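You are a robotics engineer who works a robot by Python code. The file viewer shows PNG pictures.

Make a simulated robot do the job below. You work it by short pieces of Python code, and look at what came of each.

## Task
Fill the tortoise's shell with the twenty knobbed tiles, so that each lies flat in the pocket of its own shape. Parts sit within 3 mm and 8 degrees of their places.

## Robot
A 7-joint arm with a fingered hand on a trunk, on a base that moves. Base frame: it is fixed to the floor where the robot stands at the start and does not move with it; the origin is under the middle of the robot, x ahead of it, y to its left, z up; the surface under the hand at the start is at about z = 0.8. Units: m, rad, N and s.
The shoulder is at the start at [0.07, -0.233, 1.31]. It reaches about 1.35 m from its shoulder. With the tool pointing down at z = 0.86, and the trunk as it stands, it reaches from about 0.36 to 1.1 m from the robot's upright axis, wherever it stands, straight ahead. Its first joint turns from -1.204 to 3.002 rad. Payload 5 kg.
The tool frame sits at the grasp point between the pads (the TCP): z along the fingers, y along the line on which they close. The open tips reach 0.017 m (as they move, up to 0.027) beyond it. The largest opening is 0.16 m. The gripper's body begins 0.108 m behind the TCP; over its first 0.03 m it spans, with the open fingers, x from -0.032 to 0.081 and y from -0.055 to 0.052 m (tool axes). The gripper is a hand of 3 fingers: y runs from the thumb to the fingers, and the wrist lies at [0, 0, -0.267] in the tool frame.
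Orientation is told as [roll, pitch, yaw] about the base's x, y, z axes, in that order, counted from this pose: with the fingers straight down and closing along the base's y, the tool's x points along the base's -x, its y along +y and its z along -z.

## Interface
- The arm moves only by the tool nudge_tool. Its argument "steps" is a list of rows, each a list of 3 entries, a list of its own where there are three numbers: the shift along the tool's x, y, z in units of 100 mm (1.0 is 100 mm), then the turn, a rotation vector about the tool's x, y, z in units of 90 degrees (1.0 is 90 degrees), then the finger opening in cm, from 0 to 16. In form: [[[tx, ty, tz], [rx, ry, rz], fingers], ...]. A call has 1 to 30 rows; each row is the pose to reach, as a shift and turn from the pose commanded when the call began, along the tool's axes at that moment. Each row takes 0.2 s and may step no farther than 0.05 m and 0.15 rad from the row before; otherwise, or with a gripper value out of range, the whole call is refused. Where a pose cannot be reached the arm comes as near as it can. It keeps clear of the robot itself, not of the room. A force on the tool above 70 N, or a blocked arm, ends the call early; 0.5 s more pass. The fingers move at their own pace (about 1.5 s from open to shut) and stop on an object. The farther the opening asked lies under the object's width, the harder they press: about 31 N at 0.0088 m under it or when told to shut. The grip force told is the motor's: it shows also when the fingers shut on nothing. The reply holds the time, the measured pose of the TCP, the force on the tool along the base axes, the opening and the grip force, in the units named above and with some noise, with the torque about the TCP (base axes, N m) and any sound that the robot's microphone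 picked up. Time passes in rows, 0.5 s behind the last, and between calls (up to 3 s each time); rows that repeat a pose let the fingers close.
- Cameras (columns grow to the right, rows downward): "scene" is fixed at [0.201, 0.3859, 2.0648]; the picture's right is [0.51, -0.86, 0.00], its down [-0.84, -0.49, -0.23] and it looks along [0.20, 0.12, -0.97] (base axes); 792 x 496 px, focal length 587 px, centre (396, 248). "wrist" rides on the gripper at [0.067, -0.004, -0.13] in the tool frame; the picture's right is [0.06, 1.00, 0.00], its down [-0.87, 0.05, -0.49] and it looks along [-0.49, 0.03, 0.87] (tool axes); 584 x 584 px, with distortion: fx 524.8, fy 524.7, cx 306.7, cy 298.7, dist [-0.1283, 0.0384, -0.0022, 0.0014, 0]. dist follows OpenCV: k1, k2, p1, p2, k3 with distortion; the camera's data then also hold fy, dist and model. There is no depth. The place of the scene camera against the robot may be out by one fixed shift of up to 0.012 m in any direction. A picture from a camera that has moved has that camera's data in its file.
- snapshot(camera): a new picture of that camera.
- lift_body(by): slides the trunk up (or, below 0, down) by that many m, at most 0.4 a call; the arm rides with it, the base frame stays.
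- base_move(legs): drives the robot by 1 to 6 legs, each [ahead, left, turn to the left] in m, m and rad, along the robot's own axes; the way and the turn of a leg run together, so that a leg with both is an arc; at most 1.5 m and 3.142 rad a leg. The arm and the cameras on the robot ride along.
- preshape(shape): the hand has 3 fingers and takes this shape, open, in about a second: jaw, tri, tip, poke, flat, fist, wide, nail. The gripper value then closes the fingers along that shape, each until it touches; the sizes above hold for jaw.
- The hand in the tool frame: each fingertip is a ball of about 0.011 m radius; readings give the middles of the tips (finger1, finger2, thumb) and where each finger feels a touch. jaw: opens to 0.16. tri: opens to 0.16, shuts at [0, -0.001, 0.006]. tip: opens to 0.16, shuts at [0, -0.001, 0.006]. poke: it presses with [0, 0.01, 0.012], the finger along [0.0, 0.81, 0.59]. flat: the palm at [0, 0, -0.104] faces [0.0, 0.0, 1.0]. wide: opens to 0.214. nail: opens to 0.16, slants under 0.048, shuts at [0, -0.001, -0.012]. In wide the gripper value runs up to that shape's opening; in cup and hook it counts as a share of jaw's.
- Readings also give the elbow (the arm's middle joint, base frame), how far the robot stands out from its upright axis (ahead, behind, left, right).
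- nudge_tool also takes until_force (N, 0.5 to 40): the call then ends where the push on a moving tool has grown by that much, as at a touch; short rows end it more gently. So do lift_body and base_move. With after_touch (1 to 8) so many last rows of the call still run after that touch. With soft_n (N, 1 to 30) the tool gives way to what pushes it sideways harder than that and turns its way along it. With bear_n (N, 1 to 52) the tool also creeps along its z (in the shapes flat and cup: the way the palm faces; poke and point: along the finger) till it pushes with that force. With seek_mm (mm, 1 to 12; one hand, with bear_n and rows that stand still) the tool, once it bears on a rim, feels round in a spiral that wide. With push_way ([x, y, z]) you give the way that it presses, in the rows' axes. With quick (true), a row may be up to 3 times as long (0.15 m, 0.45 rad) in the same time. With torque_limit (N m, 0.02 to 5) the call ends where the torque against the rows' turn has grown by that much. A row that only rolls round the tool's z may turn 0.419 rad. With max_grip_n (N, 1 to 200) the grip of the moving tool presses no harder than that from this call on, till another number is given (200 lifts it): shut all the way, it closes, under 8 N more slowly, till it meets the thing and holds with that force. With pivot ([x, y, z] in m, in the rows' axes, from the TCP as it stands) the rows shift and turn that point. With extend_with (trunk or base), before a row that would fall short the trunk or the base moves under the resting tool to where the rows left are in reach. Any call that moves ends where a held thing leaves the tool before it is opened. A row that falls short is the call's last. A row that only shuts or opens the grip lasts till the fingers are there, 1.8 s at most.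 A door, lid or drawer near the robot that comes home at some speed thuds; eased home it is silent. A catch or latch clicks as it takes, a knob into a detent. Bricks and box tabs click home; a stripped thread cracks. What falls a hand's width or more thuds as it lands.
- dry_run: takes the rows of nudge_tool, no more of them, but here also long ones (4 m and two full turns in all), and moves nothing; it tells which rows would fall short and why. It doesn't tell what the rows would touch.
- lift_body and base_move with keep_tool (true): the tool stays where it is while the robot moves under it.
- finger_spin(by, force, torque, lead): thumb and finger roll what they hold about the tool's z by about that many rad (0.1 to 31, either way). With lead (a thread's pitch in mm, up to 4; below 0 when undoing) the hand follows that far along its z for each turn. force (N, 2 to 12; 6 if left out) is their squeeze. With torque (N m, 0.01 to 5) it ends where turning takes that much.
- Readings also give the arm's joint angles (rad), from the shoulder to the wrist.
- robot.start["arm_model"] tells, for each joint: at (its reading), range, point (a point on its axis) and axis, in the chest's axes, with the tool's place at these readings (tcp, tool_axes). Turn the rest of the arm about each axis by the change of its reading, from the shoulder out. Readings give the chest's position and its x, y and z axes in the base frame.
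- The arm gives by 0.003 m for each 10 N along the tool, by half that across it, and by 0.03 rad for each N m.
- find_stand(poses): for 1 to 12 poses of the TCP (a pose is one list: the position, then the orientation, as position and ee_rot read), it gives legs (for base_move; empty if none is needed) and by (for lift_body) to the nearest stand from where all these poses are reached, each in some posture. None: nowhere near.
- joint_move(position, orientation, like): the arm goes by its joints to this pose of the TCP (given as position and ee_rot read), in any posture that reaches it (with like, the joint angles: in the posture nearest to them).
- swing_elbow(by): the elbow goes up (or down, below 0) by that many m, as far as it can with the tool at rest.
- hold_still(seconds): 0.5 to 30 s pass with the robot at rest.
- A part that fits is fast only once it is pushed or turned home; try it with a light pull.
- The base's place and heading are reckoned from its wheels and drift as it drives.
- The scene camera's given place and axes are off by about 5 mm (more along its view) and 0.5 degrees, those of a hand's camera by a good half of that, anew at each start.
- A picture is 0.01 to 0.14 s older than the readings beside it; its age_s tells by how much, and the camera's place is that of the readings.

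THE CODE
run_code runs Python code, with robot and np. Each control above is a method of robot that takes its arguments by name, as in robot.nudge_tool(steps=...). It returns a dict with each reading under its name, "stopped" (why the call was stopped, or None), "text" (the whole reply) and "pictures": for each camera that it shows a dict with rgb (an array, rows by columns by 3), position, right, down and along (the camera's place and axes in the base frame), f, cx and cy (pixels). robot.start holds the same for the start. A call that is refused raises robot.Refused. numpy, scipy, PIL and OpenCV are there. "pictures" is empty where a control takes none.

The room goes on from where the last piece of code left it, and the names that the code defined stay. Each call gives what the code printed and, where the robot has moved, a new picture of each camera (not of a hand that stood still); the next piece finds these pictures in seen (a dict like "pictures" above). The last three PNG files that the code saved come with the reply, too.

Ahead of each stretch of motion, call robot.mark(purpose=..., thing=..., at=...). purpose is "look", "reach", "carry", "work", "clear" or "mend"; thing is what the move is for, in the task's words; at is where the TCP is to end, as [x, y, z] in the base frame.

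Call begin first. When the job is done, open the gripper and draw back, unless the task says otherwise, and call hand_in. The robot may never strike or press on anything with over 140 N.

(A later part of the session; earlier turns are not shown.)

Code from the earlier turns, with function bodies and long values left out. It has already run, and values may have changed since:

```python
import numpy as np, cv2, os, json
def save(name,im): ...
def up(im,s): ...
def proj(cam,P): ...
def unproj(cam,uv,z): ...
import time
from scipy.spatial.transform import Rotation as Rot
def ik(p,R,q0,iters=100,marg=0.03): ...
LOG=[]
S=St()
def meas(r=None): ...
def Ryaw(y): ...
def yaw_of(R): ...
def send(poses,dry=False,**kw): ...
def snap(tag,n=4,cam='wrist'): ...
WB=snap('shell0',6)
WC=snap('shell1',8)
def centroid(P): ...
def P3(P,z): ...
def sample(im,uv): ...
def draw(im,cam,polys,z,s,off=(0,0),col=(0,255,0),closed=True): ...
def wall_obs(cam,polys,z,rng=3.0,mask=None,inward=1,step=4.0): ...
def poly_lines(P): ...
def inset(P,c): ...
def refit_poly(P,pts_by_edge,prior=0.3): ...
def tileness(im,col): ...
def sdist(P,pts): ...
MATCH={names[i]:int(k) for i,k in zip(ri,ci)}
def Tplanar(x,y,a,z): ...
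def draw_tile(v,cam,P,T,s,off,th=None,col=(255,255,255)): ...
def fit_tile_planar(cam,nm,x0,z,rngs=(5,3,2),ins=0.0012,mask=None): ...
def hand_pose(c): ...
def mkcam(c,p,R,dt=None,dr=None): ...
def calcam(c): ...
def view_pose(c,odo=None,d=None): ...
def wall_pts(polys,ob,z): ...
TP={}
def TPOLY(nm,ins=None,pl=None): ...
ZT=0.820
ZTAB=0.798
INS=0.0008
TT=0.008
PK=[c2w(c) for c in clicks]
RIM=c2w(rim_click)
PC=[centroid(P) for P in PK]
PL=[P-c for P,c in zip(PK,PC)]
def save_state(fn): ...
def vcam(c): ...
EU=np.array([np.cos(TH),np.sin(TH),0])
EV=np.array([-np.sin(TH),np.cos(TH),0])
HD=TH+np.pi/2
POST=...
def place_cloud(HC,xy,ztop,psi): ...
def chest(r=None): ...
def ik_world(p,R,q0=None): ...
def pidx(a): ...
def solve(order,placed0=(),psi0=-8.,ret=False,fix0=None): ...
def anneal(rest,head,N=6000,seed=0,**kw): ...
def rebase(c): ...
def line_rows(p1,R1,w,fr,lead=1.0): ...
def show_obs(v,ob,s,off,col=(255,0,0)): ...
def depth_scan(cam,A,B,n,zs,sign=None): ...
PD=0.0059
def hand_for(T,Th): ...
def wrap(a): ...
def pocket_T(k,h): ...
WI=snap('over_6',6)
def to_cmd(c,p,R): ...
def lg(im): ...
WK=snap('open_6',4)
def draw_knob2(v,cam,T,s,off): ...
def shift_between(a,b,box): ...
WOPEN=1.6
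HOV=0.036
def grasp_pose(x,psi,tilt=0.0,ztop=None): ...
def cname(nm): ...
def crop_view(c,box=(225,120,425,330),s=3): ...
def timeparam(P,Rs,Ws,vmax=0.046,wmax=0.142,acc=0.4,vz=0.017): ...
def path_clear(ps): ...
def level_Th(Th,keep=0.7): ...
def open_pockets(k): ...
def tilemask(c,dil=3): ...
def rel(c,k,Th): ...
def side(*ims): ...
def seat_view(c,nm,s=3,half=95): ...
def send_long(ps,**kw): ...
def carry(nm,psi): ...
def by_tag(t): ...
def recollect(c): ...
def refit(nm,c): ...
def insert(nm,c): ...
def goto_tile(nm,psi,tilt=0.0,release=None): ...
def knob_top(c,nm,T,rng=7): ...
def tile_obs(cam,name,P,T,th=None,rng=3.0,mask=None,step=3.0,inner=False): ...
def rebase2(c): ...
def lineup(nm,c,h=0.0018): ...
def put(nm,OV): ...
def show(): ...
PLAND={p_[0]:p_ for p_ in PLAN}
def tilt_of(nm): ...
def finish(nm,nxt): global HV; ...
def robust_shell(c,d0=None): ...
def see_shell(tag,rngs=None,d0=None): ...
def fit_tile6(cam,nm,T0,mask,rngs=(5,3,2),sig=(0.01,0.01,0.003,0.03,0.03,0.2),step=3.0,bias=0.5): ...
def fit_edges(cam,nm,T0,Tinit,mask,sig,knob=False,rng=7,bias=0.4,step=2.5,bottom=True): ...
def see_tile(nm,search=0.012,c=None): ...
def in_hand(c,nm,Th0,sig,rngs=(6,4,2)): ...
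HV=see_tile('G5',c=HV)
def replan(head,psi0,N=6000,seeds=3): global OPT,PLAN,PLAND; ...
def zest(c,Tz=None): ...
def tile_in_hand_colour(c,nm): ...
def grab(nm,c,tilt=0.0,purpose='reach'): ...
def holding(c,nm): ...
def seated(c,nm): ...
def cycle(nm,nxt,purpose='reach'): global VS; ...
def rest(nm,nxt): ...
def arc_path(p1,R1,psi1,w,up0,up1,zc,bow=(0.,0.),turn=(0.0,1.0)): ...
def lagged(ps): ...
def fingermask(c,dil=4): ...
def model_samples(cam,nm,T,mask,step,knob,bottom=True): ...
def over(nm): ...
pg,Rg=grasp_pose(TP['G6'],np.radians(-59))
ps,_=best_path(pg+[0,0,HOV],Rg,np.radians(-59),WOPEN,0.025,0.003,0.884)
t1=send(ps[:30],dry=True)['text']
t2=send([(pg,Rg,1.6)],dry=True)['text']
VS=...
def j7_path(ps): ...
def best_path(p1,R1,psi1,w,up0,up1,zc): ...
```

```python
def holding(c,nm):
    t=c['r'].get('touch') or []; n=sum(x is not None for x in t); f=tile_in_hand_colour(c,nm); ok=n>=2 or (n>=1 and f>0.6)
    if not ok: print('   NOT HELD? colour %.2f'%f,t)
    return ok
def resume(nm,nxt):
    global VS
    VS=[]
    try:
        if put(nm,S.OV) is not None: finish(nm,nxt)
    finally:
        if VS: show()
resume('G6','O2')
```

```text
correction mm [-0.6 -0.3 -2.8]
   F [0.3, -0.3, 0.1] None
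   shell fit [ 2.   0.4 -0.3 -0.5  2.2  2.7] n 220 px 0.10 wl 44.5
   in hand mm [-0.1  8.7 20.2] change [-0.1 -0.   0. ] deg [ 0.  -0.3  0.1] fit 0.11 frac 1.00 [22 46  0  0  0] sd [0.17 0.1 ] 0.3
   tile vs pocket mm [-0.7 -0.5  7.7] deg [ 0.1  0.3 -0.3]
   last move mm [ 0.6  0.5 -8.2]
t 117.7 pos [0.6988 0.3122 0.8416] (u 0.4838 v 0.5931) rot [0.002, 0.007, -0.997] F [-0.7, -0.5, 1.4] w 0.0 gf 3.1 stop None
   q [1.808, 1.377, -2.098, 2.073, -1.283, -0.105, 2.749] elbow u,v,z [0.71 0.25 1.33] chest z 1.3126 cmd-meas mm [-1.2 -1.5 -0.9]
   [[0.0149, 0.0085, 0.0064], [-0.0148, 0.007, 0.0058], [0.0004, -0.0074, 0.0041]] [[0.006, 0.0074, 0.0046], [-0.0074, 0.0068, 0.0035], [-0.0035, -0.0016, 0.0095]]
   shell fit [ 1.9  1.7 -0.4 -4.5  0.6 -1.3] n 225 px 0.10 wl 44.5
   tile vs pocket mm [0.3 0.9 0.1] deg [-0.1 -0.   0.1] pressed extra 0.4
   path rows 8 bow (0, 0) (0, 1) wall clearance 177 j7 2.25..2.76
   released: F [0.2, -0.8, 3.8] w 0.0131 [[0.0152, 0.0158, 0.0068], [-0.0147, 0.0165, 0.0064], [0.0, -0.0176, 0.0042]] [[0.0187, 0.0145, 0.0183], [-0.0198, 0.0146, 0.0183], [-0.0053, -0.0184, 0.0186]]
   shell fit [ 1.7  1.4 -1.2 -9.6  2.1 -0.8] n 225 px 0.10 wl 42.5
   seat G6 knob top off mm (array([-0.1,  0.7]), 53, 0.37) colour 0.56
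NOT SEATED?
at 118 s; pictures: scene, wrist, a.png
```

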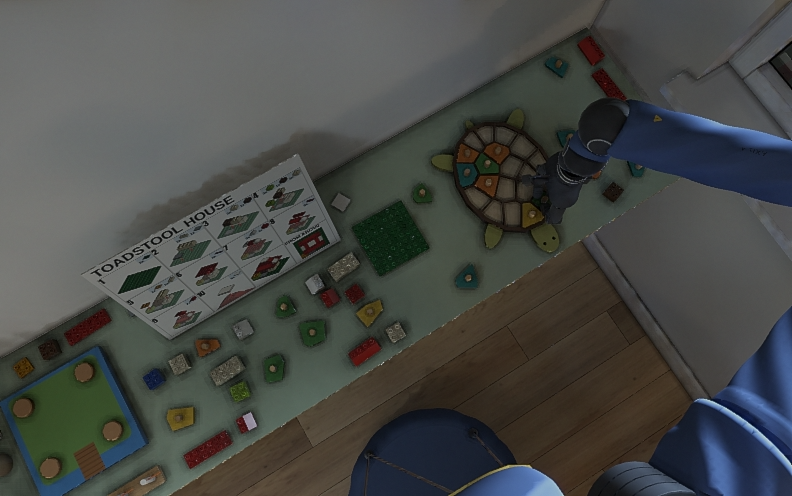

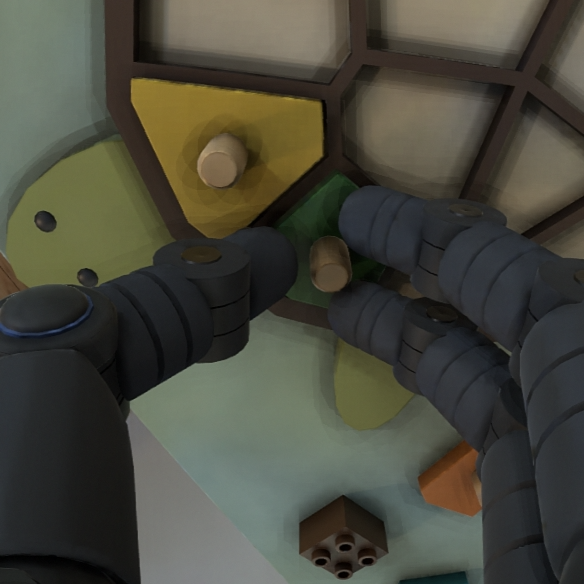

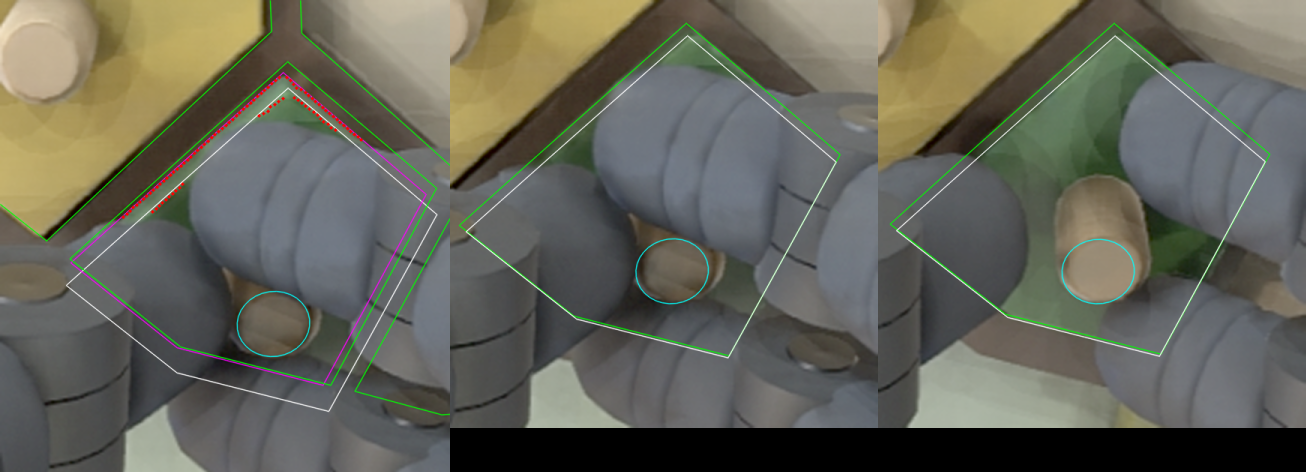

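```python
RIMC=RIM[::-1].copy()
def PKX(): return list(PK)+[RIMC]
def shell_obs(c,cam,rg,m,mt,step=5.0):
    e=wall_obs(cam,{k:PKX()[k] for k in c['empty']+[20]},ZT,rg,m|mt,step=step)
    full=[j for j in range(20) if j not in c['empty']]; f=wall_obs(cam,{k:PK[k] for k in full},ZT,rg,m,step=step)
    if len(f):
        X=wall_pts(PK,f,ZT); n=np.array([-poly_lines(PK[int(k)])[int(j)][0] for k,j in f[:,:2]]); v=cam['position']-X
        f=f[(v[:,:2]*n).sum(1)/v[:,2]<-0.08]; f[:,7]*=0.7
    return np.concatenate([e,f])
SIGV=(0.002,0.002,0.0009,0.0015,0.0015,0.003)
def align2(c,m,mt,s0,prior,rngs=(7,4,2)):
    d=s0.copy(); sig=np.array(SIGV)
    for rg in rngs:
        ob=shell_obs(c,mkcam(c,*view_pose(c,d=d)),rg,m,mt); M=wall_pts(PKX(),ob,ZT)
        def f(d): return ((proj(mkcam(c,*view_pose(c,d=d)),M)-ob[:,3:5])*ob[:,5:7]).sum(1)
        r0=f(d); J=np.stack([(f(d+np.eye(6)[k]*1e-5)-r0)/1e-5 for k in range(6)],1); dx=np.zeros(6)
        for s_ in (rg,rg/2,max(.5,rg/4),max(.5,rg/4),max(.4,rg/6)):
            rr=r0+J@dx; w=ob[:,7]**2/(1+(rr/s_)**2)/1.2**2; A=J.T@(J*w[:,None])+np.diag(1/sig**2); dx=-np.linalg.solve(A,J.T@(w*r0)+(d-prior)/sig**2)
        d=d+dx
    rr=r0+J@dx; return d,ob,rr,A
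def robust_shell(c,d0=None,quiet=False):
    m=fingermask(c); mt=tilemask(c); best=None; p,R=hand_pose(c); pr,Rr=meas(c['r']); dr=np.r_[0.4*(pr-p),0.4*Rot.from_matrix(Rr@R.T).as_rotvec()]
    starts=[dr]+([d0] if d0 is not None else [])+[dr+np.r_[0.0018*np.cos(a),0.0018*np.sin(a),0,0,0,0] for a in np.arange(6)*np.pi/3+0.7]; got=[]
    for i,s0 in enumerate(starts):
        try: d,ob,rr,A=align2(c,m,mt,s0,dr)
        except Exception as ex: continue
        sc=(abs(rr)<0.5).sum()-0.5*((d/np.array(SIGV))**2).sum(); got.append(d); e=np.median(abs(rr))
        if best is None or sc>best[0]: best=(sc,d,ob,e,A)
        if i>=2 and best[3]<0.2 and sum(np.abs(g[:3]-best[1][:3]).max()<0.0003 for g in got)>=2: break
    _,c['d'],c['wob'],c['es'],A=best
    if not quiet: print('   shell fit',(c['d']*1000).round(1),'n',len(c['wob']),'px %.2f'%c['es'],'sd',(np.sqrt(np.diag(np.linalg.inv(A)))[:3]*1000).round(2))
# refine the outer rim and the pockets from all good views
VIEWS=[WB,WC,WI,WK]+[c for c in LOG if c['tag'].startswith(('over_','open_')) and 'empty' in c and c is not WI and c is not WK and c['tag']!='open_18']
WB['empty']=WC['empty']=list(range(20))
def refine_polys(views,rg,which):
    global RIMC,PC,PL
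    acc={}
    for c in views:
        cam=vcam(c); ob=shell_obs(c,cam,rg,fingermask(c),tilemask(c),step=6); X=unproj(cam,ob[:,3:5],ZT); dist=np.linalg.norm(X-cam['position'],axis=1); w=ob[:,7]*(0.15/dist)*((cam['position'][2]-ZT)/dist)
        for o,x,ww in zip(ob,X,w): acc.setdefault((int(o[0]),int(o[1])),[]).append((x[0],x[1],ww))
    for k in which:
        P=PKX()[k]; pe={e:(np.array(acc[k,e])[:,:2],np.array(acc[k,e])[:,2]) for e in range(len(P)) if (k,e) in acc}; Q,rr=refit_poly(P,pe,prior=0.5)
        if k==20: RIMC=Q
        else: PK[k]=Q
        print(k,'%.2f'%(np.abs(Q-P).max()*1000),end='; ')
    PC=[centroid(P) for P in PK]; PL=[P-c for P,c in zip(PK,PC)]; print()
refine_polys([WB,WC],3,[20]); refine_polys([WB,WC],2,[20])
t=time.time()
for c in VIEWS[2:]: robust_shell(c,c['d'],True)
refine_polys(VIEWS,2,range(21))
for c in VIEWS[2:]: print(c['tag'],end=''); robust_shell(c,c['d'])
print(time.time()-t)
c=VIEWS[-1]; v=up(lg(c['rgb']),2); draw(v,vcam(c),PKX(),ZT,2); show_obs(v,c['wob'],2,(0,0)); save('a.png',v)
def seated(c,nm):
    k=MATCH[nm]; T0=pocket_T(k,-PD); cam=vcam(c); m=fingermask(c,3); kt=knob_top(c,nm,T0)
    P=inset(TPOLY(nm),0.003); g=np.array(np.meshgrid(np.arange(-.04,.04,.002),np.arange(-.04,.04,.002))).reshape(2,-1).T; g=g[(sdist(P,g)[0]<0)&(np.linalg.norm(g,axis=1)>0.014)]
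    uv=proj(cam,P3(g,0)+T0[1]); ii=np.clip(np.round(uv).astype(int),0,583); ok=~m[ii[:,1],ii[:,0]]; f=(tileness(sample(c['rgb'].astype(np.float32),uv[ok]),nm[0])>{'T':0.11,'G':0.12,'O':0.25,'Y':0.22}[nm[0]]).mean()
    print('   seat',nm,'knob top off mm',None if kt is None else (kt[0].round(1),int(kt[1]),round(float(kt[2]),2)),'colour %.2f'%f)
    return kt is not None and np.hypot(*kt[0])<1.7 and kt[2]<0.8 and f>0.3
seated(c,'G6')
```

```text
20 1.20; 
20 0.14; 
0 0.10; 1 0.13; 2 0.45; 3 0.21; 4 0.23; 5 0.03; 6 0.14; 7 0.05; 8 0.04; 9 0.12; 10 0.14; 11 0.08; 12 0.15; 13 0.23; 14 0.81; 15 0.02; 16 0.11; 17 0.04; 18 0.04; 19 0.23; 20 1.11; 
over_6   shell fit [-1.   0.   0.8 -0.3  0.1  1.5] n 508 px 0.09 sd [0.07 0.06 0.09]
open_6   shell fit [-0.2 -0.1 -1.   0.2 -0.2  1. ] n 480 px 0.10 sd [0.05 0.05 0.09]
over_5   shell fit [-0.6  0.2  0.3 -0.7 -0.3 -0.5] n 432 px 0.09 sd [0.08 0.06 0.09]
open_5   shell fit [-0.2 -0.4 -0.3 -0.   0.9 -0.2] n 482 px 0.09 sd [0.06 0.05 0.08]
over_17   shell fit [ 1.2 -0.4 -0.4 -0.4  0.   0.5] n 493 px 0.09 sd [0.05 0.06 0.08]
over_17   shell fit [ 2.5  0.8 -0.5  1.1  0.9  1.5] n 500 px 0.11 sd [0.05 0.06 0.08]
open_17   shell fit [ 1.3  0.1  0.6  1.5 -0.9  1. ] n 562 px 0.10 sd [0.04 0.05 0.08]
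over_15   shell fit [ 1.  -0.4 -0.8  1.5 -0.7  0.1] n 500 px 0.10 sd [0.07 0.05 0.07]
over_15   shell fit [-0.3 -1.  -0.4  1.1 -0.6 -0.6] n 499 px 0.09 sd [0.07 0.04 0.07]
open_15   shell fit [-0.2 -0.9  0.  -0.9 -0.7 -0.2] n 506 px 0.09 sd [0.06 0.04 0.07]
over_18   shell fit [ 1.8 -0.1 -0.2 -0.   1.8 -1.7] n 694 px 0.12 sd [0.06 0.05 0.08]
over_18   shell fit [ 1.8  0.7 -1.4 -1.   0.9 -1.2] n 700 px 0.11 sd [0.06 0.05 0.08]
over_1   shell fit [ 0.4 -0.1 -0.7 -0.4 -0.9  0.8] n 491 px 0.09 sd [0.1  0.08 0.16]
over_1   shell fit [ 0.4  0.3  0.   0.1 -1.   0.6] n 492 px 0.09 sd [0.1  0.08 0.16]
open_1   shell fit [ 0.4  0.4 -1.3  0.1 -0.2  0.4] n 551 px 0.09 sd [0.09 0.08 0.15]
over_16   shell fit [-1.4  0.6 -0.1  0.3 -0.5  1.5] n 547 px 0.09 sd [0.06 0.06 0.09]
over_16   shell fit [-0.1  1.1 -0.1  0.1 -0.9  0.1] n 533 px 0.10 sd [0.06 0.06 0.08]
open_16   shell fit [ 1.2  1.  -0.4  0.7 -1.1  1.2] n 588 px 0.10 sd [0.05 0.05 0.07]
over_0   shell fit [-0.   2.3  0.  -0.8  0.5 -1.6] n 297 px 0.10 sd [0.09 0.07 0.13]
over_0   shell fit [ 1.8  0.4 -0.1  0.3  1.5  2.3] n 277 px 0.11 sd [0.09 0.07 0.13]
open_0   shell fit [ 1.5  1.2 -1.3 -0.7  0.3 -0.4] n 298 px 0.13 sd [0.08 0.06 0.11]
133.06903195381165
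   seat G6 knob top off mm (array([-0.3,  0.5]), 53, 0.39) colour 0.57
at 118 s; pictures: a.png
```

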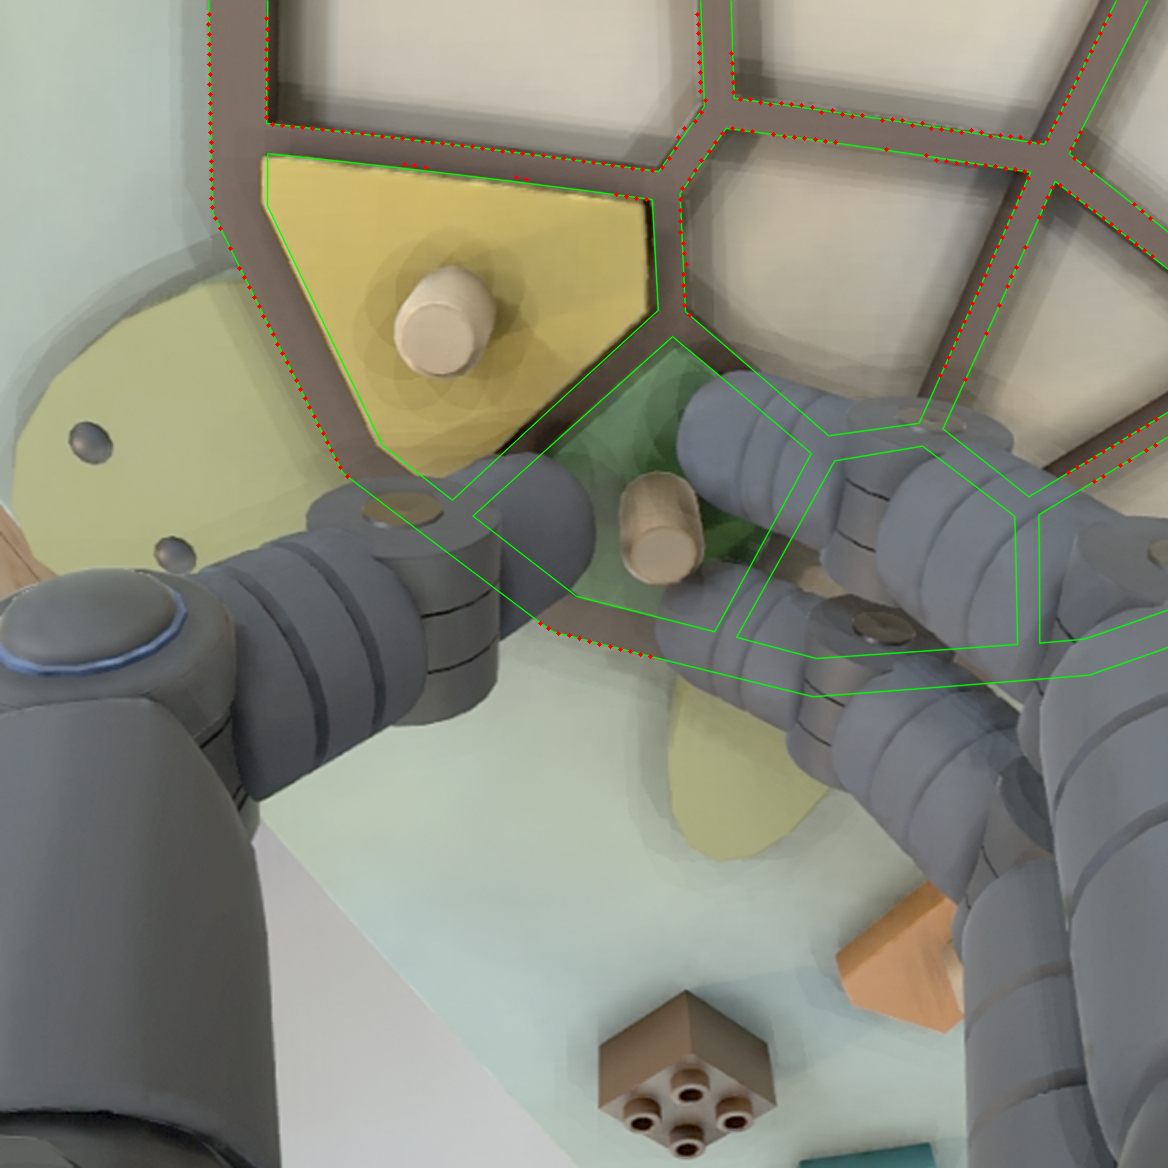

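```python
save_state('s4.pkl')
r=goto_tile('O2',np.radians(PLAND['O2'][2])); HV=see_tile('O2')
if HV['ok']: cycle('O2','Y3')
else: save('a.png',HV['vis'])
```

```text
path rows 8 bow (0, 0) (0, 1) wall clearance 177 j7 2.25..2.76
t 120.5 pos [0.8386 0.2624 0.8649] (u 0.6310 v 0.6115) rot [-0.004, -0.003, -0.82] F [0.2, -0.1, 1.1] w 0.0159 gf 0.0 stop None
   q [1.854, 1.461, -2.068, 1.817, -1.358, -0.031, 2.248] elbow u,v,z [0.72 0.21 1.32] chest z 1.3142 cmd-meas mm [-2.5  1.4 -0.3]
   stands out v 0.701
O2 seen; vs map mm/mrad [-2.5 -2.3  5.2] dz -0.5 fit px 0.19 frac 0.91 [ 2  9 25 24 50] knob [0. 0.] hand-goal [ 0.4 -2.3 -1.8]
   ok True
   down: z 0.8283 (0.8289 0.8272) depth 21.0 knob in hand [-2.9  3. ] frac 0.96 F [-0.2, 0.6, 1.8] touch [[-0.0062, -0.0231, 0.0193]] None
   shut: trim mm [ 1.4 -1.5  0. ] z 0.8286 F [0.5, 0.2, 0.3] [[0.0154, 0.0102, 0.0058], [-0.0152, 0.0081, 0.0061], [-0.0002, -0.0105, 0.0039]] [[0.0056, 0.0075, 0.0062], [-0.0065, 0.0068, 0.0065], [0.0003, -0.0025, 0.0058]]
   in hand mm [-0.1  5.7 21.1] change [ 0.3  1.  -0.2] deg [-0.1 -0.2  0.8] fit 0.14 frac 0.93 [ 0 12  9 28 60] sd [0.16 0.08] 0.2
   path rows 20 bow (0, 0) (0, 1) wall clearance 177 j7 0.61..2.25
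t 127.3 pos [0.6521 0.3577 0.8526] (u 0.4216 v 0.6127) rot [0.005, 0.004, 1.294] F [0.8, 1.0, -0.3] w 0.0 gf 3.3 stop None
   q [1.836, 1.255, -2.131, 2.112, -1.265, -0.086, 0.609] elbow u,v,z [0.69 0.32 1.35] chest z 1.3151 cmd-meas mm [-0.2 -0.6  0.5]
   [[0.0153, 0.0068, 0.0063], [-0.0157, 0.0056, 0.0059], [-0.0002, -0.0088, 0.0037]] [[0.0062, 0.0083, 0.0055], [-0.0062, 0.0068, 0.0043], [-0.0017, 0.001, 0.0058]] psi 11
   shell fit [-1.  -0.8 -0.6 -0.3 -0.4 -1.2] n 324 px 0.12 sd [0.1  0.09 0.15]
   in hand mm [-1.   7.4 20.9] change [-0.8  0.2 -0.2] deg [-0.2 -0.  -0.2] fit 0.09 frac 0.83 [ 0  0  9 31 61] sd [0.17 0.1 ] 0.2
   tile vs pocket mm [ 0.1  0.8 11.4] deg [0.1 0.3 0.4]
   last move mm [ -0.3  -0.8 -12.2]
t 128.8 pos [0.6524 0.3562 0.8408] (u 0.4225 v 0.6115) rot [-0.001, 0.011, 1.286] F [1.1, 0.6, 2.2] w 0.0 gf 2.7 stop None
   q [1.813, 1.244, -2.135, 2.103, -1.253, -0.101, 0.618] elbow u,v,z [0.69 0.32 1.35] chest z 1.3151 cmd-meas mm [0.5 0.9 0.6]
   [[0.0153, 0.0068, 0.0063], [-0.0157, 0.0056, 0.0059], [-0.0002, -0.0088, 0.0037]] [[0.0061, 0.0074, 0.004], [-0.0064, 0.0075, 0.0048], [-0.0041, -0.005, 0.0119]]
   shell fit [ 1.   0.4  0.7 -1.5 -0.4 -0.5] n 310 px 0.14 sd [0.09 0.09 0.15]
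   tile vs pocket mm [-0.3  0.2 -0.7] deg [-0.3  0.1 -0.1] pressed extra 0.8
   path rows 13 bow (0, 0) (0, 1) wall clearance 162 j7 0.61..1.42
   released: F [-0.9, -0.1, 1.7] w 0.0147 [[0.0156, 0.0172, 0.0064], [-0.0146, 0.0161, 0.006], [0.0005, -0.0184, 0.0039]] [[0.0139, 0.0151, 0.018], [-0.0138, 0.0151, 0.0181], [-0.0059, -0.0203, 0.0175]]
   shell fit [-0.3 -0.4 -0.8 -0.6 -0.7  1.5] n 308 px 0.12 sd [0.1  0.09 0.15]
   seat O2 knob top off mm (array([-0.4, -0.3]), 53, 0.41) colour 0.94
t 133.4 pos [0.2956 0.5105 0.8638] (u 0.0345 v 0.5889) rot [0.002, 0.0, 1.34] F [-0.3, -0.2, -0.1] w 0.0172 gf 0.1 stop None
   q [1.716, 0.525, -1.988, 2.276, -1.23, -0.126, 1.443] elbow u,v,z [0.43 0.62 1.37] chest z 1.3153 cmd-meas mm [ 1.6 -1.3  0.8]
   stands out v 0.713
Y3 seen; vs map mm/mrad [-10.2   3.9  11.6] dz -0.8 fit px 0.21 frac 0.55 [ 1 12 17  0 42] knob [ 0.6 -2.4] hand-goal [-3.4 -0.  -2.4]
   ok False
at 133 s; pictures: scene, wrist, a.png
```

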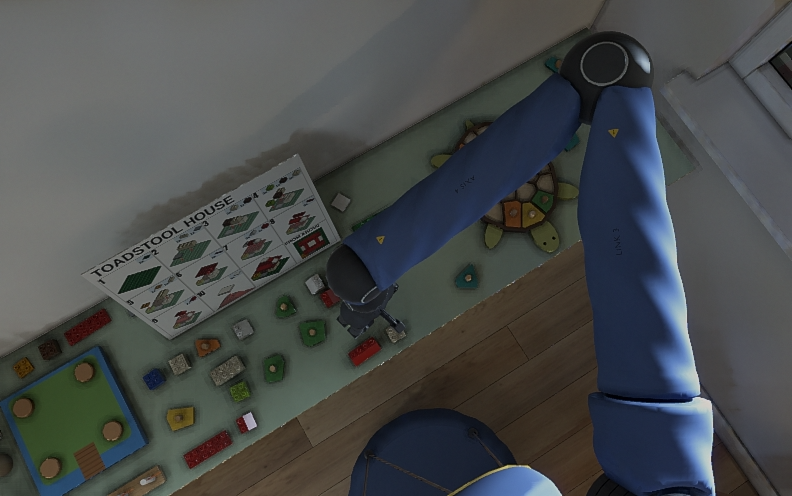

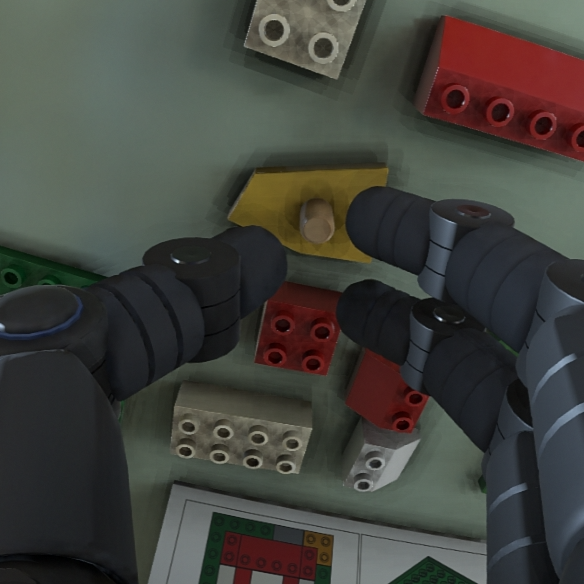

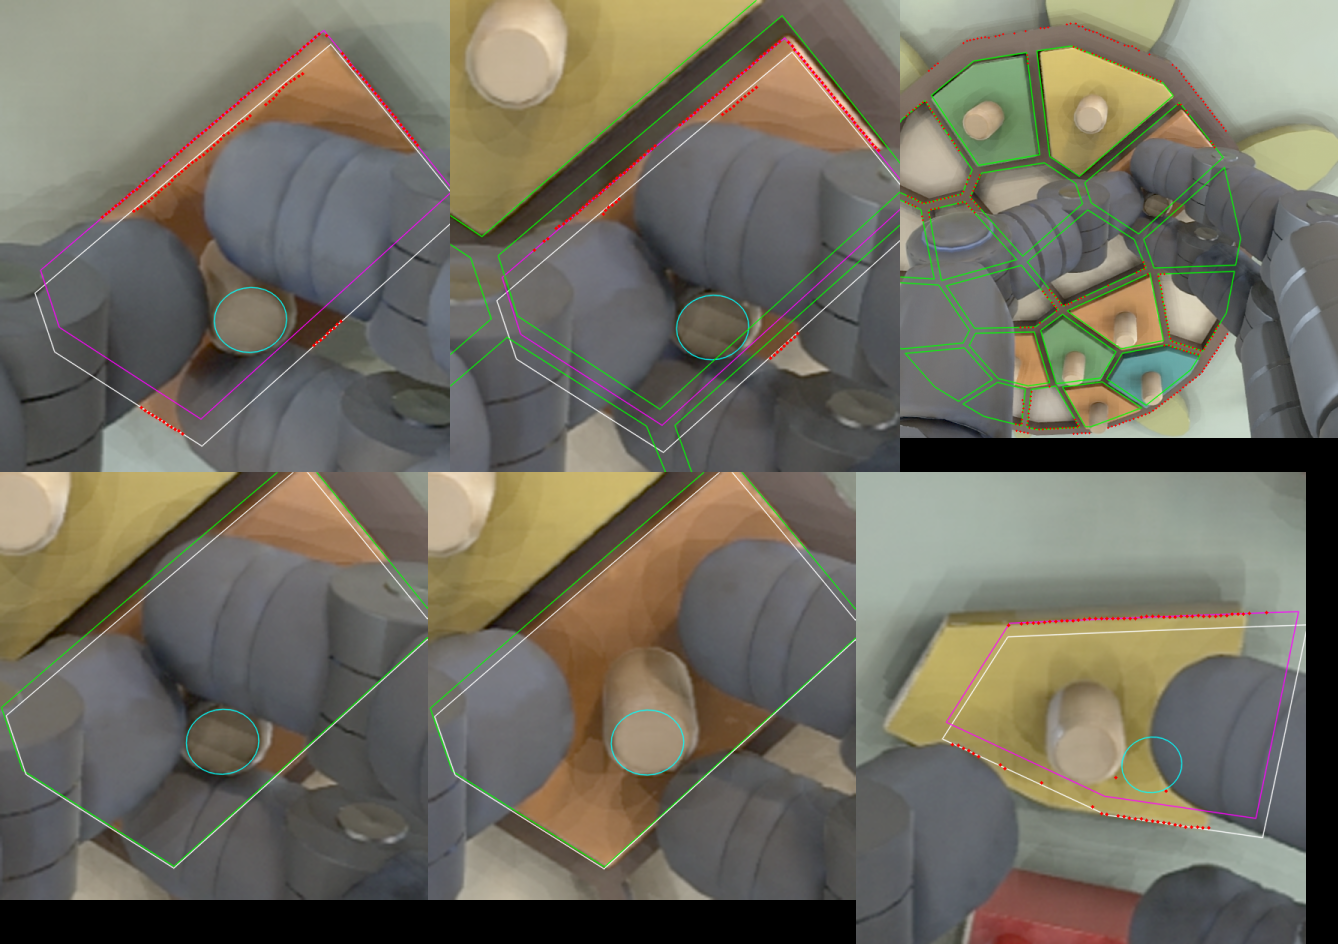

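```python
def see_tile(nm,search=0.012,c=None):
    c=c or snap('hover_'+nm,4); cam=calcam(c); m=fingermask(c,3); z0=ZTAB+TT+0.0006; xs=[TP[nm]]+[TP[nm]+[0.003*np.cos(a),0.003*np.sin(a),0] for a in np.arange(6)*np.pi/3]
    for x0 in xs[:1]+xs[1::2]:
        try: x,e,n=fit_tile_planar(cam,nm,x0,z0,rngs=(14,8,4,2),ins=INS,mask=m)
        except Exception as ex: continue
        if min(np.linalg.norm((x-y)*[1,1,.02]) for y in xs)>0.0006: xs.append(x)
    T0=Tplanar(*TP[nm],z0); T,xx,e,ob,inf=max([fit_edges(cam,nm,T0,Tplanar(*x,z0),m,(0.01,0.01,0.0015,0.002,0.002,0.1),knob=True,bias=0.25) for x in xs],key=lambda a:a[4]['score'])
    x=np.r_[T[1][:2],np.arctan2(T[0][1,0],T[0][0,0])]; dz=T[1][2]-ZTAB-TT; kt=knob_top(c,nm,T); dd=x-TP[nm]; dd[2]=wrap(dd[2])
    print(nm,'seen; vs map mm/mrad',(dd*1000).round(1),'dz %.1f'%(dz*1000),'fit px %.2f frac %.2f'%(e,inf['frac']),np.bincount(ob[ob[:,2]==1,0].astype(int),minlength=len(PL[MATCH[nm]])),'knob',None if kt is None else kt[0].round(1),'hand-goal',((hand_pose(c)[0]-S.goal[0])*1000).round(1))
    v,s,off=crop_view(c,(215,105,415,315)); draw_tile(v,cam,TPOLY(nm),T,s,off); draw_knob2(v,cam,T,s,off); show_obs(v,ob,s,off); c['T']=T; c['x']=x; c['vis']=v; c['e']=e
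    c['ok']=bool(e<0.35 and inf['frac']>0.7 and abs(dz-0.0006)<0.003 and kt is not None and np.hypot(*kt[0])<0.9); print('   ok',c['ok'])
    return c
HV=see_tile('Y3',c=HV); save('b.png',HV['vis'])
if HV['ok']: cycle('Y3','G5')
```

```text
Y3 seen; vs map mm/mrad [-0.5 -0.3 12.7] dz 1.2 fit px 0.18 frac 1.00 [19 12 27  9 51] knob [-0.  -0.1] hand-goal [-3.4 -0.  -2.4]
   ok True
   (edge 0 left out)
   down: z 0.8282 (0.8280 0.8280) depth 20.7 knob in hand [-1.   4.3] frac 1.00 F [-1.0, 0.0, -0.1] touch [] None
   shut: trim mm [0. 0. 0.] z 0.8280 F [0.3, 0.0, 1.1] [[0.0154, 0.0073, 0.0061], [-0.0152, 0.0074, 0.006], [0.0003, -0.0089, 0.004]] [[0.0056, 0.0068, 0.0057], [-0.006, 0.0077, 0.0049], [0.001, -0.0007, 0.007]]
   in hand mm [-0.5  7.  20.9] change [-0.   1.6 -0. ] deg [0.  0.  1.6] fit 0.09 frac 0.91 [25  1  0  0 41] sd [0.2  0.15] 0.2
   path rows 17 bow (0, 0) (0, 1) wall clearance 150 j7 -1.10..1.40
t 140.8 pos [0.6353 0.4528 0.8548] (u 0.3638 v 0.6901) rot [0.0, 0.007, 3.041] F [-0.5, -0.4, -0.3] w 0.0001 gf 3.3 stop None
   q [1.868, 1.042, -2.197, 2.011, -1.18, -0.031, -1.04] elbow u,v,z [0.64 0.42 1.39] chest z 1.3146 cmd-meas mm [ 1.6 -1.5 -1.9]
   [[0.0154, 0.0073, 0.0061], [-0.0152, 0.0074, 0.006], [0.0003, -0.0089, 0.004]] [[0.0058, 0.0067, 0.0048], [-0.0057, 0.0085, 0.0053], [0.0028, -0.0005, 0.0062]] psi 111
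   shell fit [ 1.4 -1.3 -1.1  0.7 -0.3 -1.1] n 224 px 0.13 sd [0.15 0.14 0.18]
   in hand mm [-0.4  7.1 20.9] change [ 0.1 -0.1  0. ] deg [-0.1 -0.1  0.3] fit 0.17 frac 0.92 [27  1  0  0 43] sd [0.19 0.15] 0.2
   tile vs pocket mm [ 0.6  1.3 12.2] deg [-0.1 -0.2 -0.2]
   correction mm [-0.4 -1.  -4.5]
   F [0.3, 0.1, -0.2] None
   shell fit [ 1.8 -0.4 -0.1 -0.1 -0.3  1.5] n 217 px 0.09 sd [0.13 0.13 0.17]
   in hand mm [-0.4  7.4 20.9] change [ 0.   0.3 -0. ] deg [-0.  -0.2 -0. ] fit 0.12 frac 0.86 [27  1  0  1 36] sd [0.2  0.15] 0.3
   tile vs pocket mm [ 0.4 -0.1  7.7] deg [0.1 0.3 0.2]
   last move mm [-0.5  0.1 -8.5]
t 143.6 pos [0.6361 0.4514 0.8429] (u 0.3652 v 0.6892) rot [-0.006, 0.005, 3.039] F [0.0, 0.3, -0.5] w 0.0001 gf 3.0 stop None
   q [1.826, 1.058, -2.155, 2.007, -1.19, -0.049, -1.051] elbow u,v,z [0.65 0.41 1.36] chest z 1.3107 cmd-meas mm [-1.2  0.5 -2.1]
   [[0.0154, 0.0073, 0.0061], [-0.0152, 0.0064, 0.0061], [0.0003, -0.0089, 0.004]] [[0.0063, 0.0067, 0.0047], [-0.0066, 0.0077, 0.0052], [0.0027, -0.0003, 0.0054]]
   shell fit [ 1.3 -0.3 -0.4  1.9 -0.7 -0.3] n 200 px 0.13 sd [0.14 0.13 0.18]
   tile vs pocket mm [ 0.1 -0.6  0.3] deg [ 0.2 -0.  -0.3] pressed extra 0.8
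   path rows 17 bow (0, 0) (0, 1) wall clearance 98 j7 -1.06..1.14
   released: F [-0.5, -0.4, 0.1] w 0.0137 [[0.0144, 0.0168, 0.0063], [-0.0153, 0.017, 0.0056], [-0.0001, -0.0188, 0.0056]] None
   shell fit [ 1.9  0.  -0.   0.2 -0.7  0.6] n 187 px 0.09 sd [0.13 0.12 0.17]
   seat Y3 knob top off mm (array([ 0.7, -0.4]), 52, 0.33) colour 0.63
t 148.3 pos [0.0933 0.6184 0.8648] (u -0.1948 v 0.5943) rot [-0.005, -0.002, 1.801] F [0.2, 0.1, 0.5] w 0.0163 gf 0.1 stop None
   q [1.693, 0.093, -1.892, 2.026, -1.246, -0.031, 1.192] elbow u,v,z [0.19 0.68 1.37] chest z 1.3112 cmd-meas mm [-1.1  0.4 -0.2]
   stands out v 0.775
G5 seen; vs map mm/mrad [ 0.9  0.  28.1] dz 2.1 fit px 0.24 frac 0.95 [13 33 18 17 22] knob [-0.  0.] hand-goal [ 1.6 -0.1  1.3]
   ok True
at 148 s; pictures: scene, wrist, b.png, a.png
```

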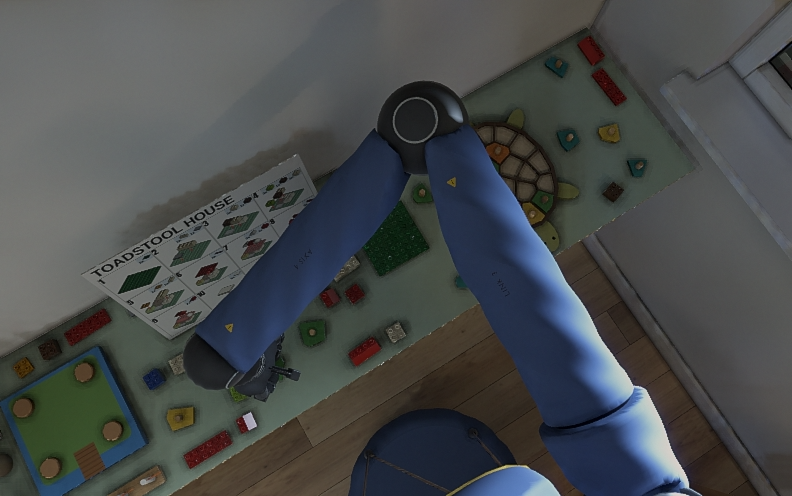

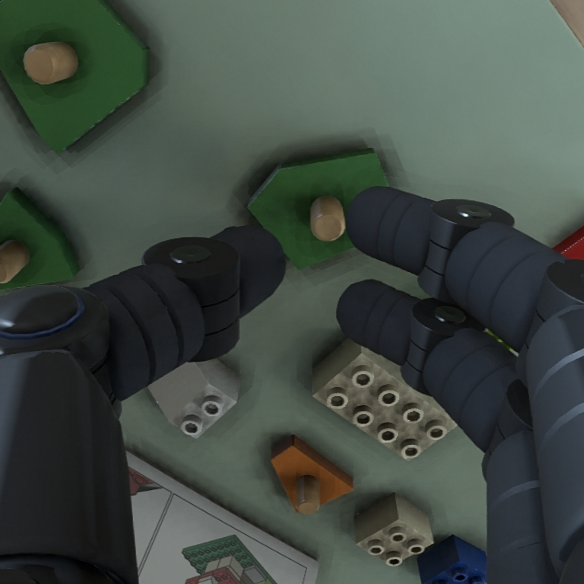

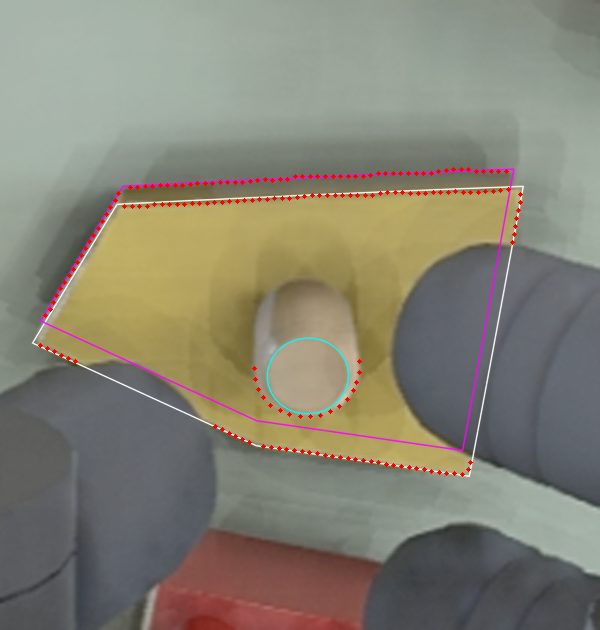

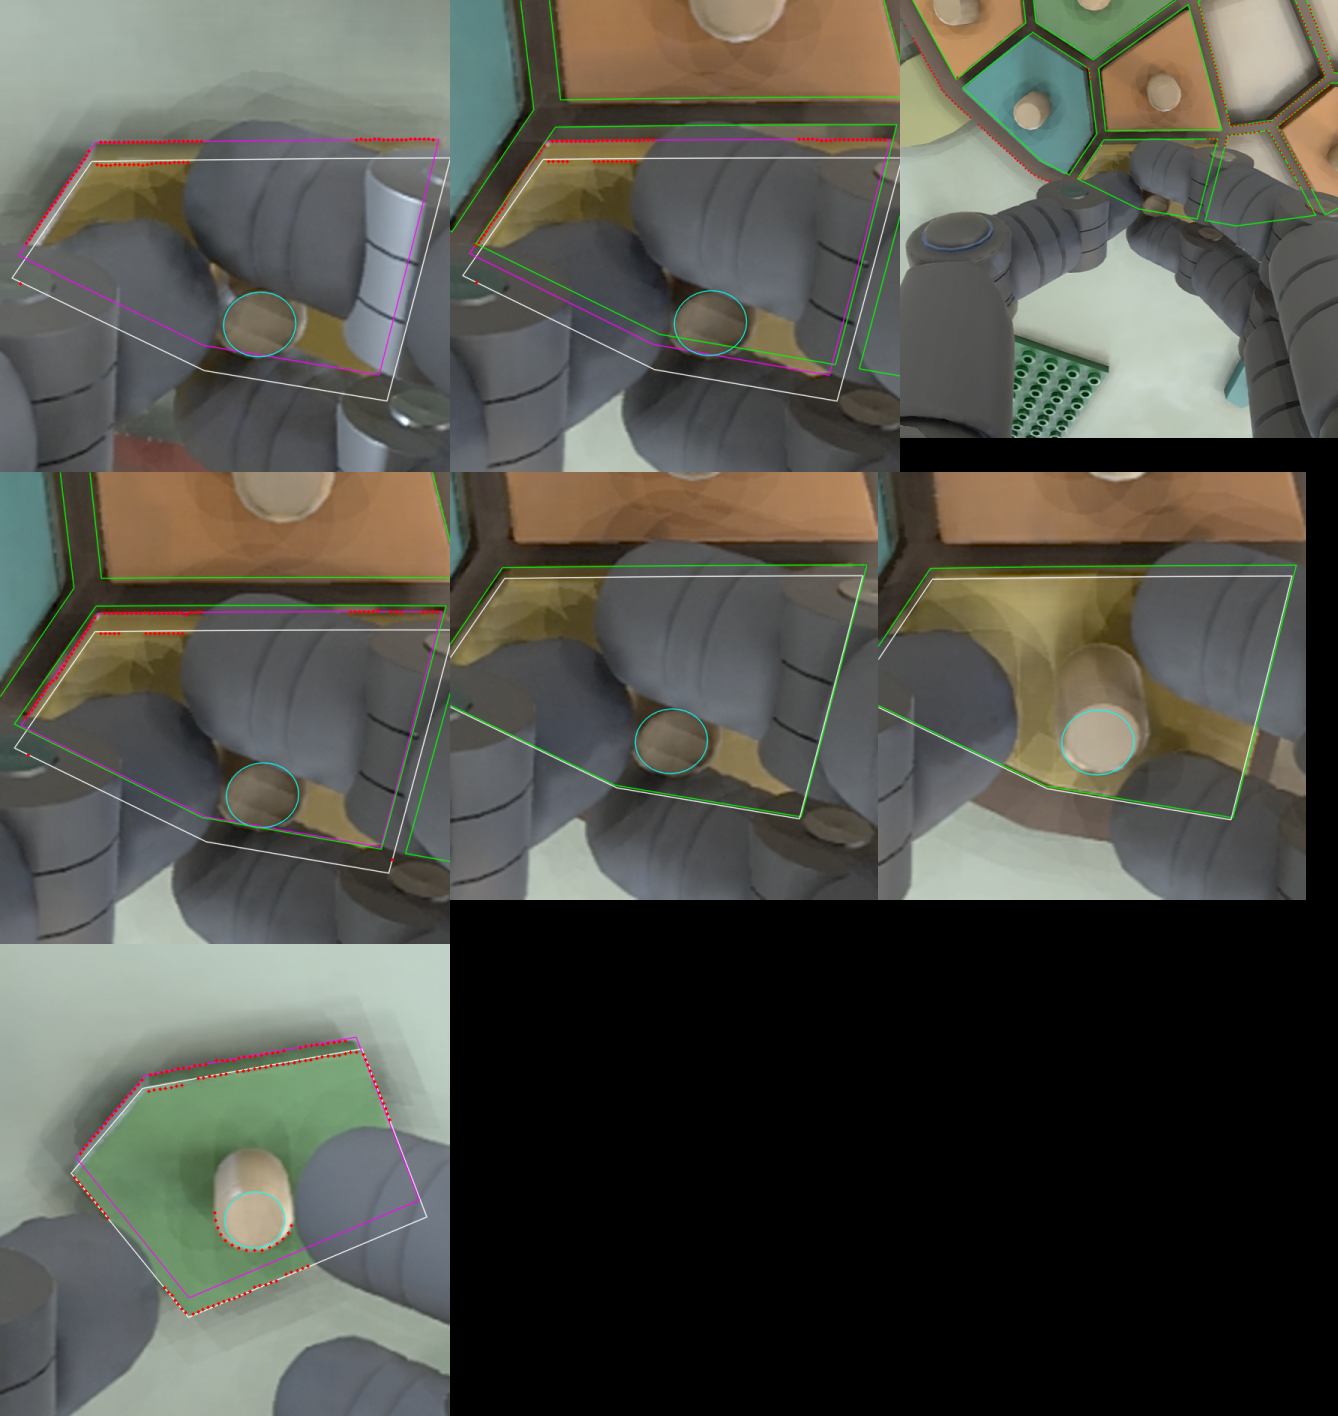

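```python
cycle('G5','G3')
```

```text
down: z 0.8277 (0.8274 0.8274) depth 20.4 knob in hand [-0.8  3.9] frac 0.96 F [0.0, -0.7, 0.0] touch [] None
   shut: trim mm [0. 0. 0.] z 0.8275 F [0.1, 0.9, 0.0] [[0.0143, 0.0104, 0.0056], [-0.0154, 0.0076, 0.0057], [-0.0004, -0.0098, 0.0047]] [[0.0059, 0.0081, 0.0062], [-0.0065, 0.008, 0.0048], [-0.0005, -0.002, 0.0089]]
   in hand mm [-0.3  6.1 20.8] change [0.1 0.9 0.3] deg [-0.2  0.1 -1.2] fit 0.17 frac 0.98 [ 8 54 26  7 10] sd [0.16 0.08] 0.2
   path rows 23 bow (0, 0) (0, 1) wall clearance 93 j7 -2.58..1.14
t 156.1 pos [0.7342 0.4165 0.856 ] (u 0.4685 v 0.7022) rot [0.008, 0.005, -1.997] F [0.8, 0.3, -1.3] w 0.0001 gf 3.1 stop None
   q [1.909, 1.15, -2.232, 1.885, -1.197, 0.009, -2.512] elbow u,v,z [0.67 0.36 1.37] chest z 1.3137 cmd-meas mm [ 0.2  3.3 -3.2]
   [[0.0151, 0.0084, 0.006], [-0.0151, 0.0067, 0.0057], [0.0, -0.0077, 0.0051]] [[0.0059, 0.0076, 0.0048], [-0.0056, 0.0069, 0.0048], [-0.0007, 0.001, 0.0067]] psi 182
   shell fit [ 2.2  1.3 -0.6  1.   1.3  0.6] n 333 px 0.15 sd [0.1  0.08 0.13]
   in hand mm [ 0.   7.7 20.6] change [ 0.4  0.5 -0.2] deg [-0.3 -0.6  1.8] fit 0.16 frac 0.95 [ 8 55 26  1  7] sd [0.17 0.1 ] 0.2
   tile vs pocket mm [ 2.2 -2.4 13.6] deg [-0.6 -0.4 -1.9]
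   correction mm [-1.7  1.5 -5.8]
   F [0.3, -0.6, 0.6] None
   shell fit [ 1.6  0.5 -0.8 -1.   1.1  1.9] n 326 px 0.14 sd [0.09 0.07 0.13]
   in hand mm [ 0.2  8.  20.6] change [ 0.2  0.4 -0.2] deg [ 0.1 -0.2  0.2] fit 0.20 frac 0.91 [ 8 55 24  0  7] sd [0.17 0.09] 0.2
   tile vs pocket mm [1.5 1.1 7.4] deg [ 0.7  0.4 -0.3]
CHECK the line-up
at 157 s; pictures: scene, wrist, a.png
```

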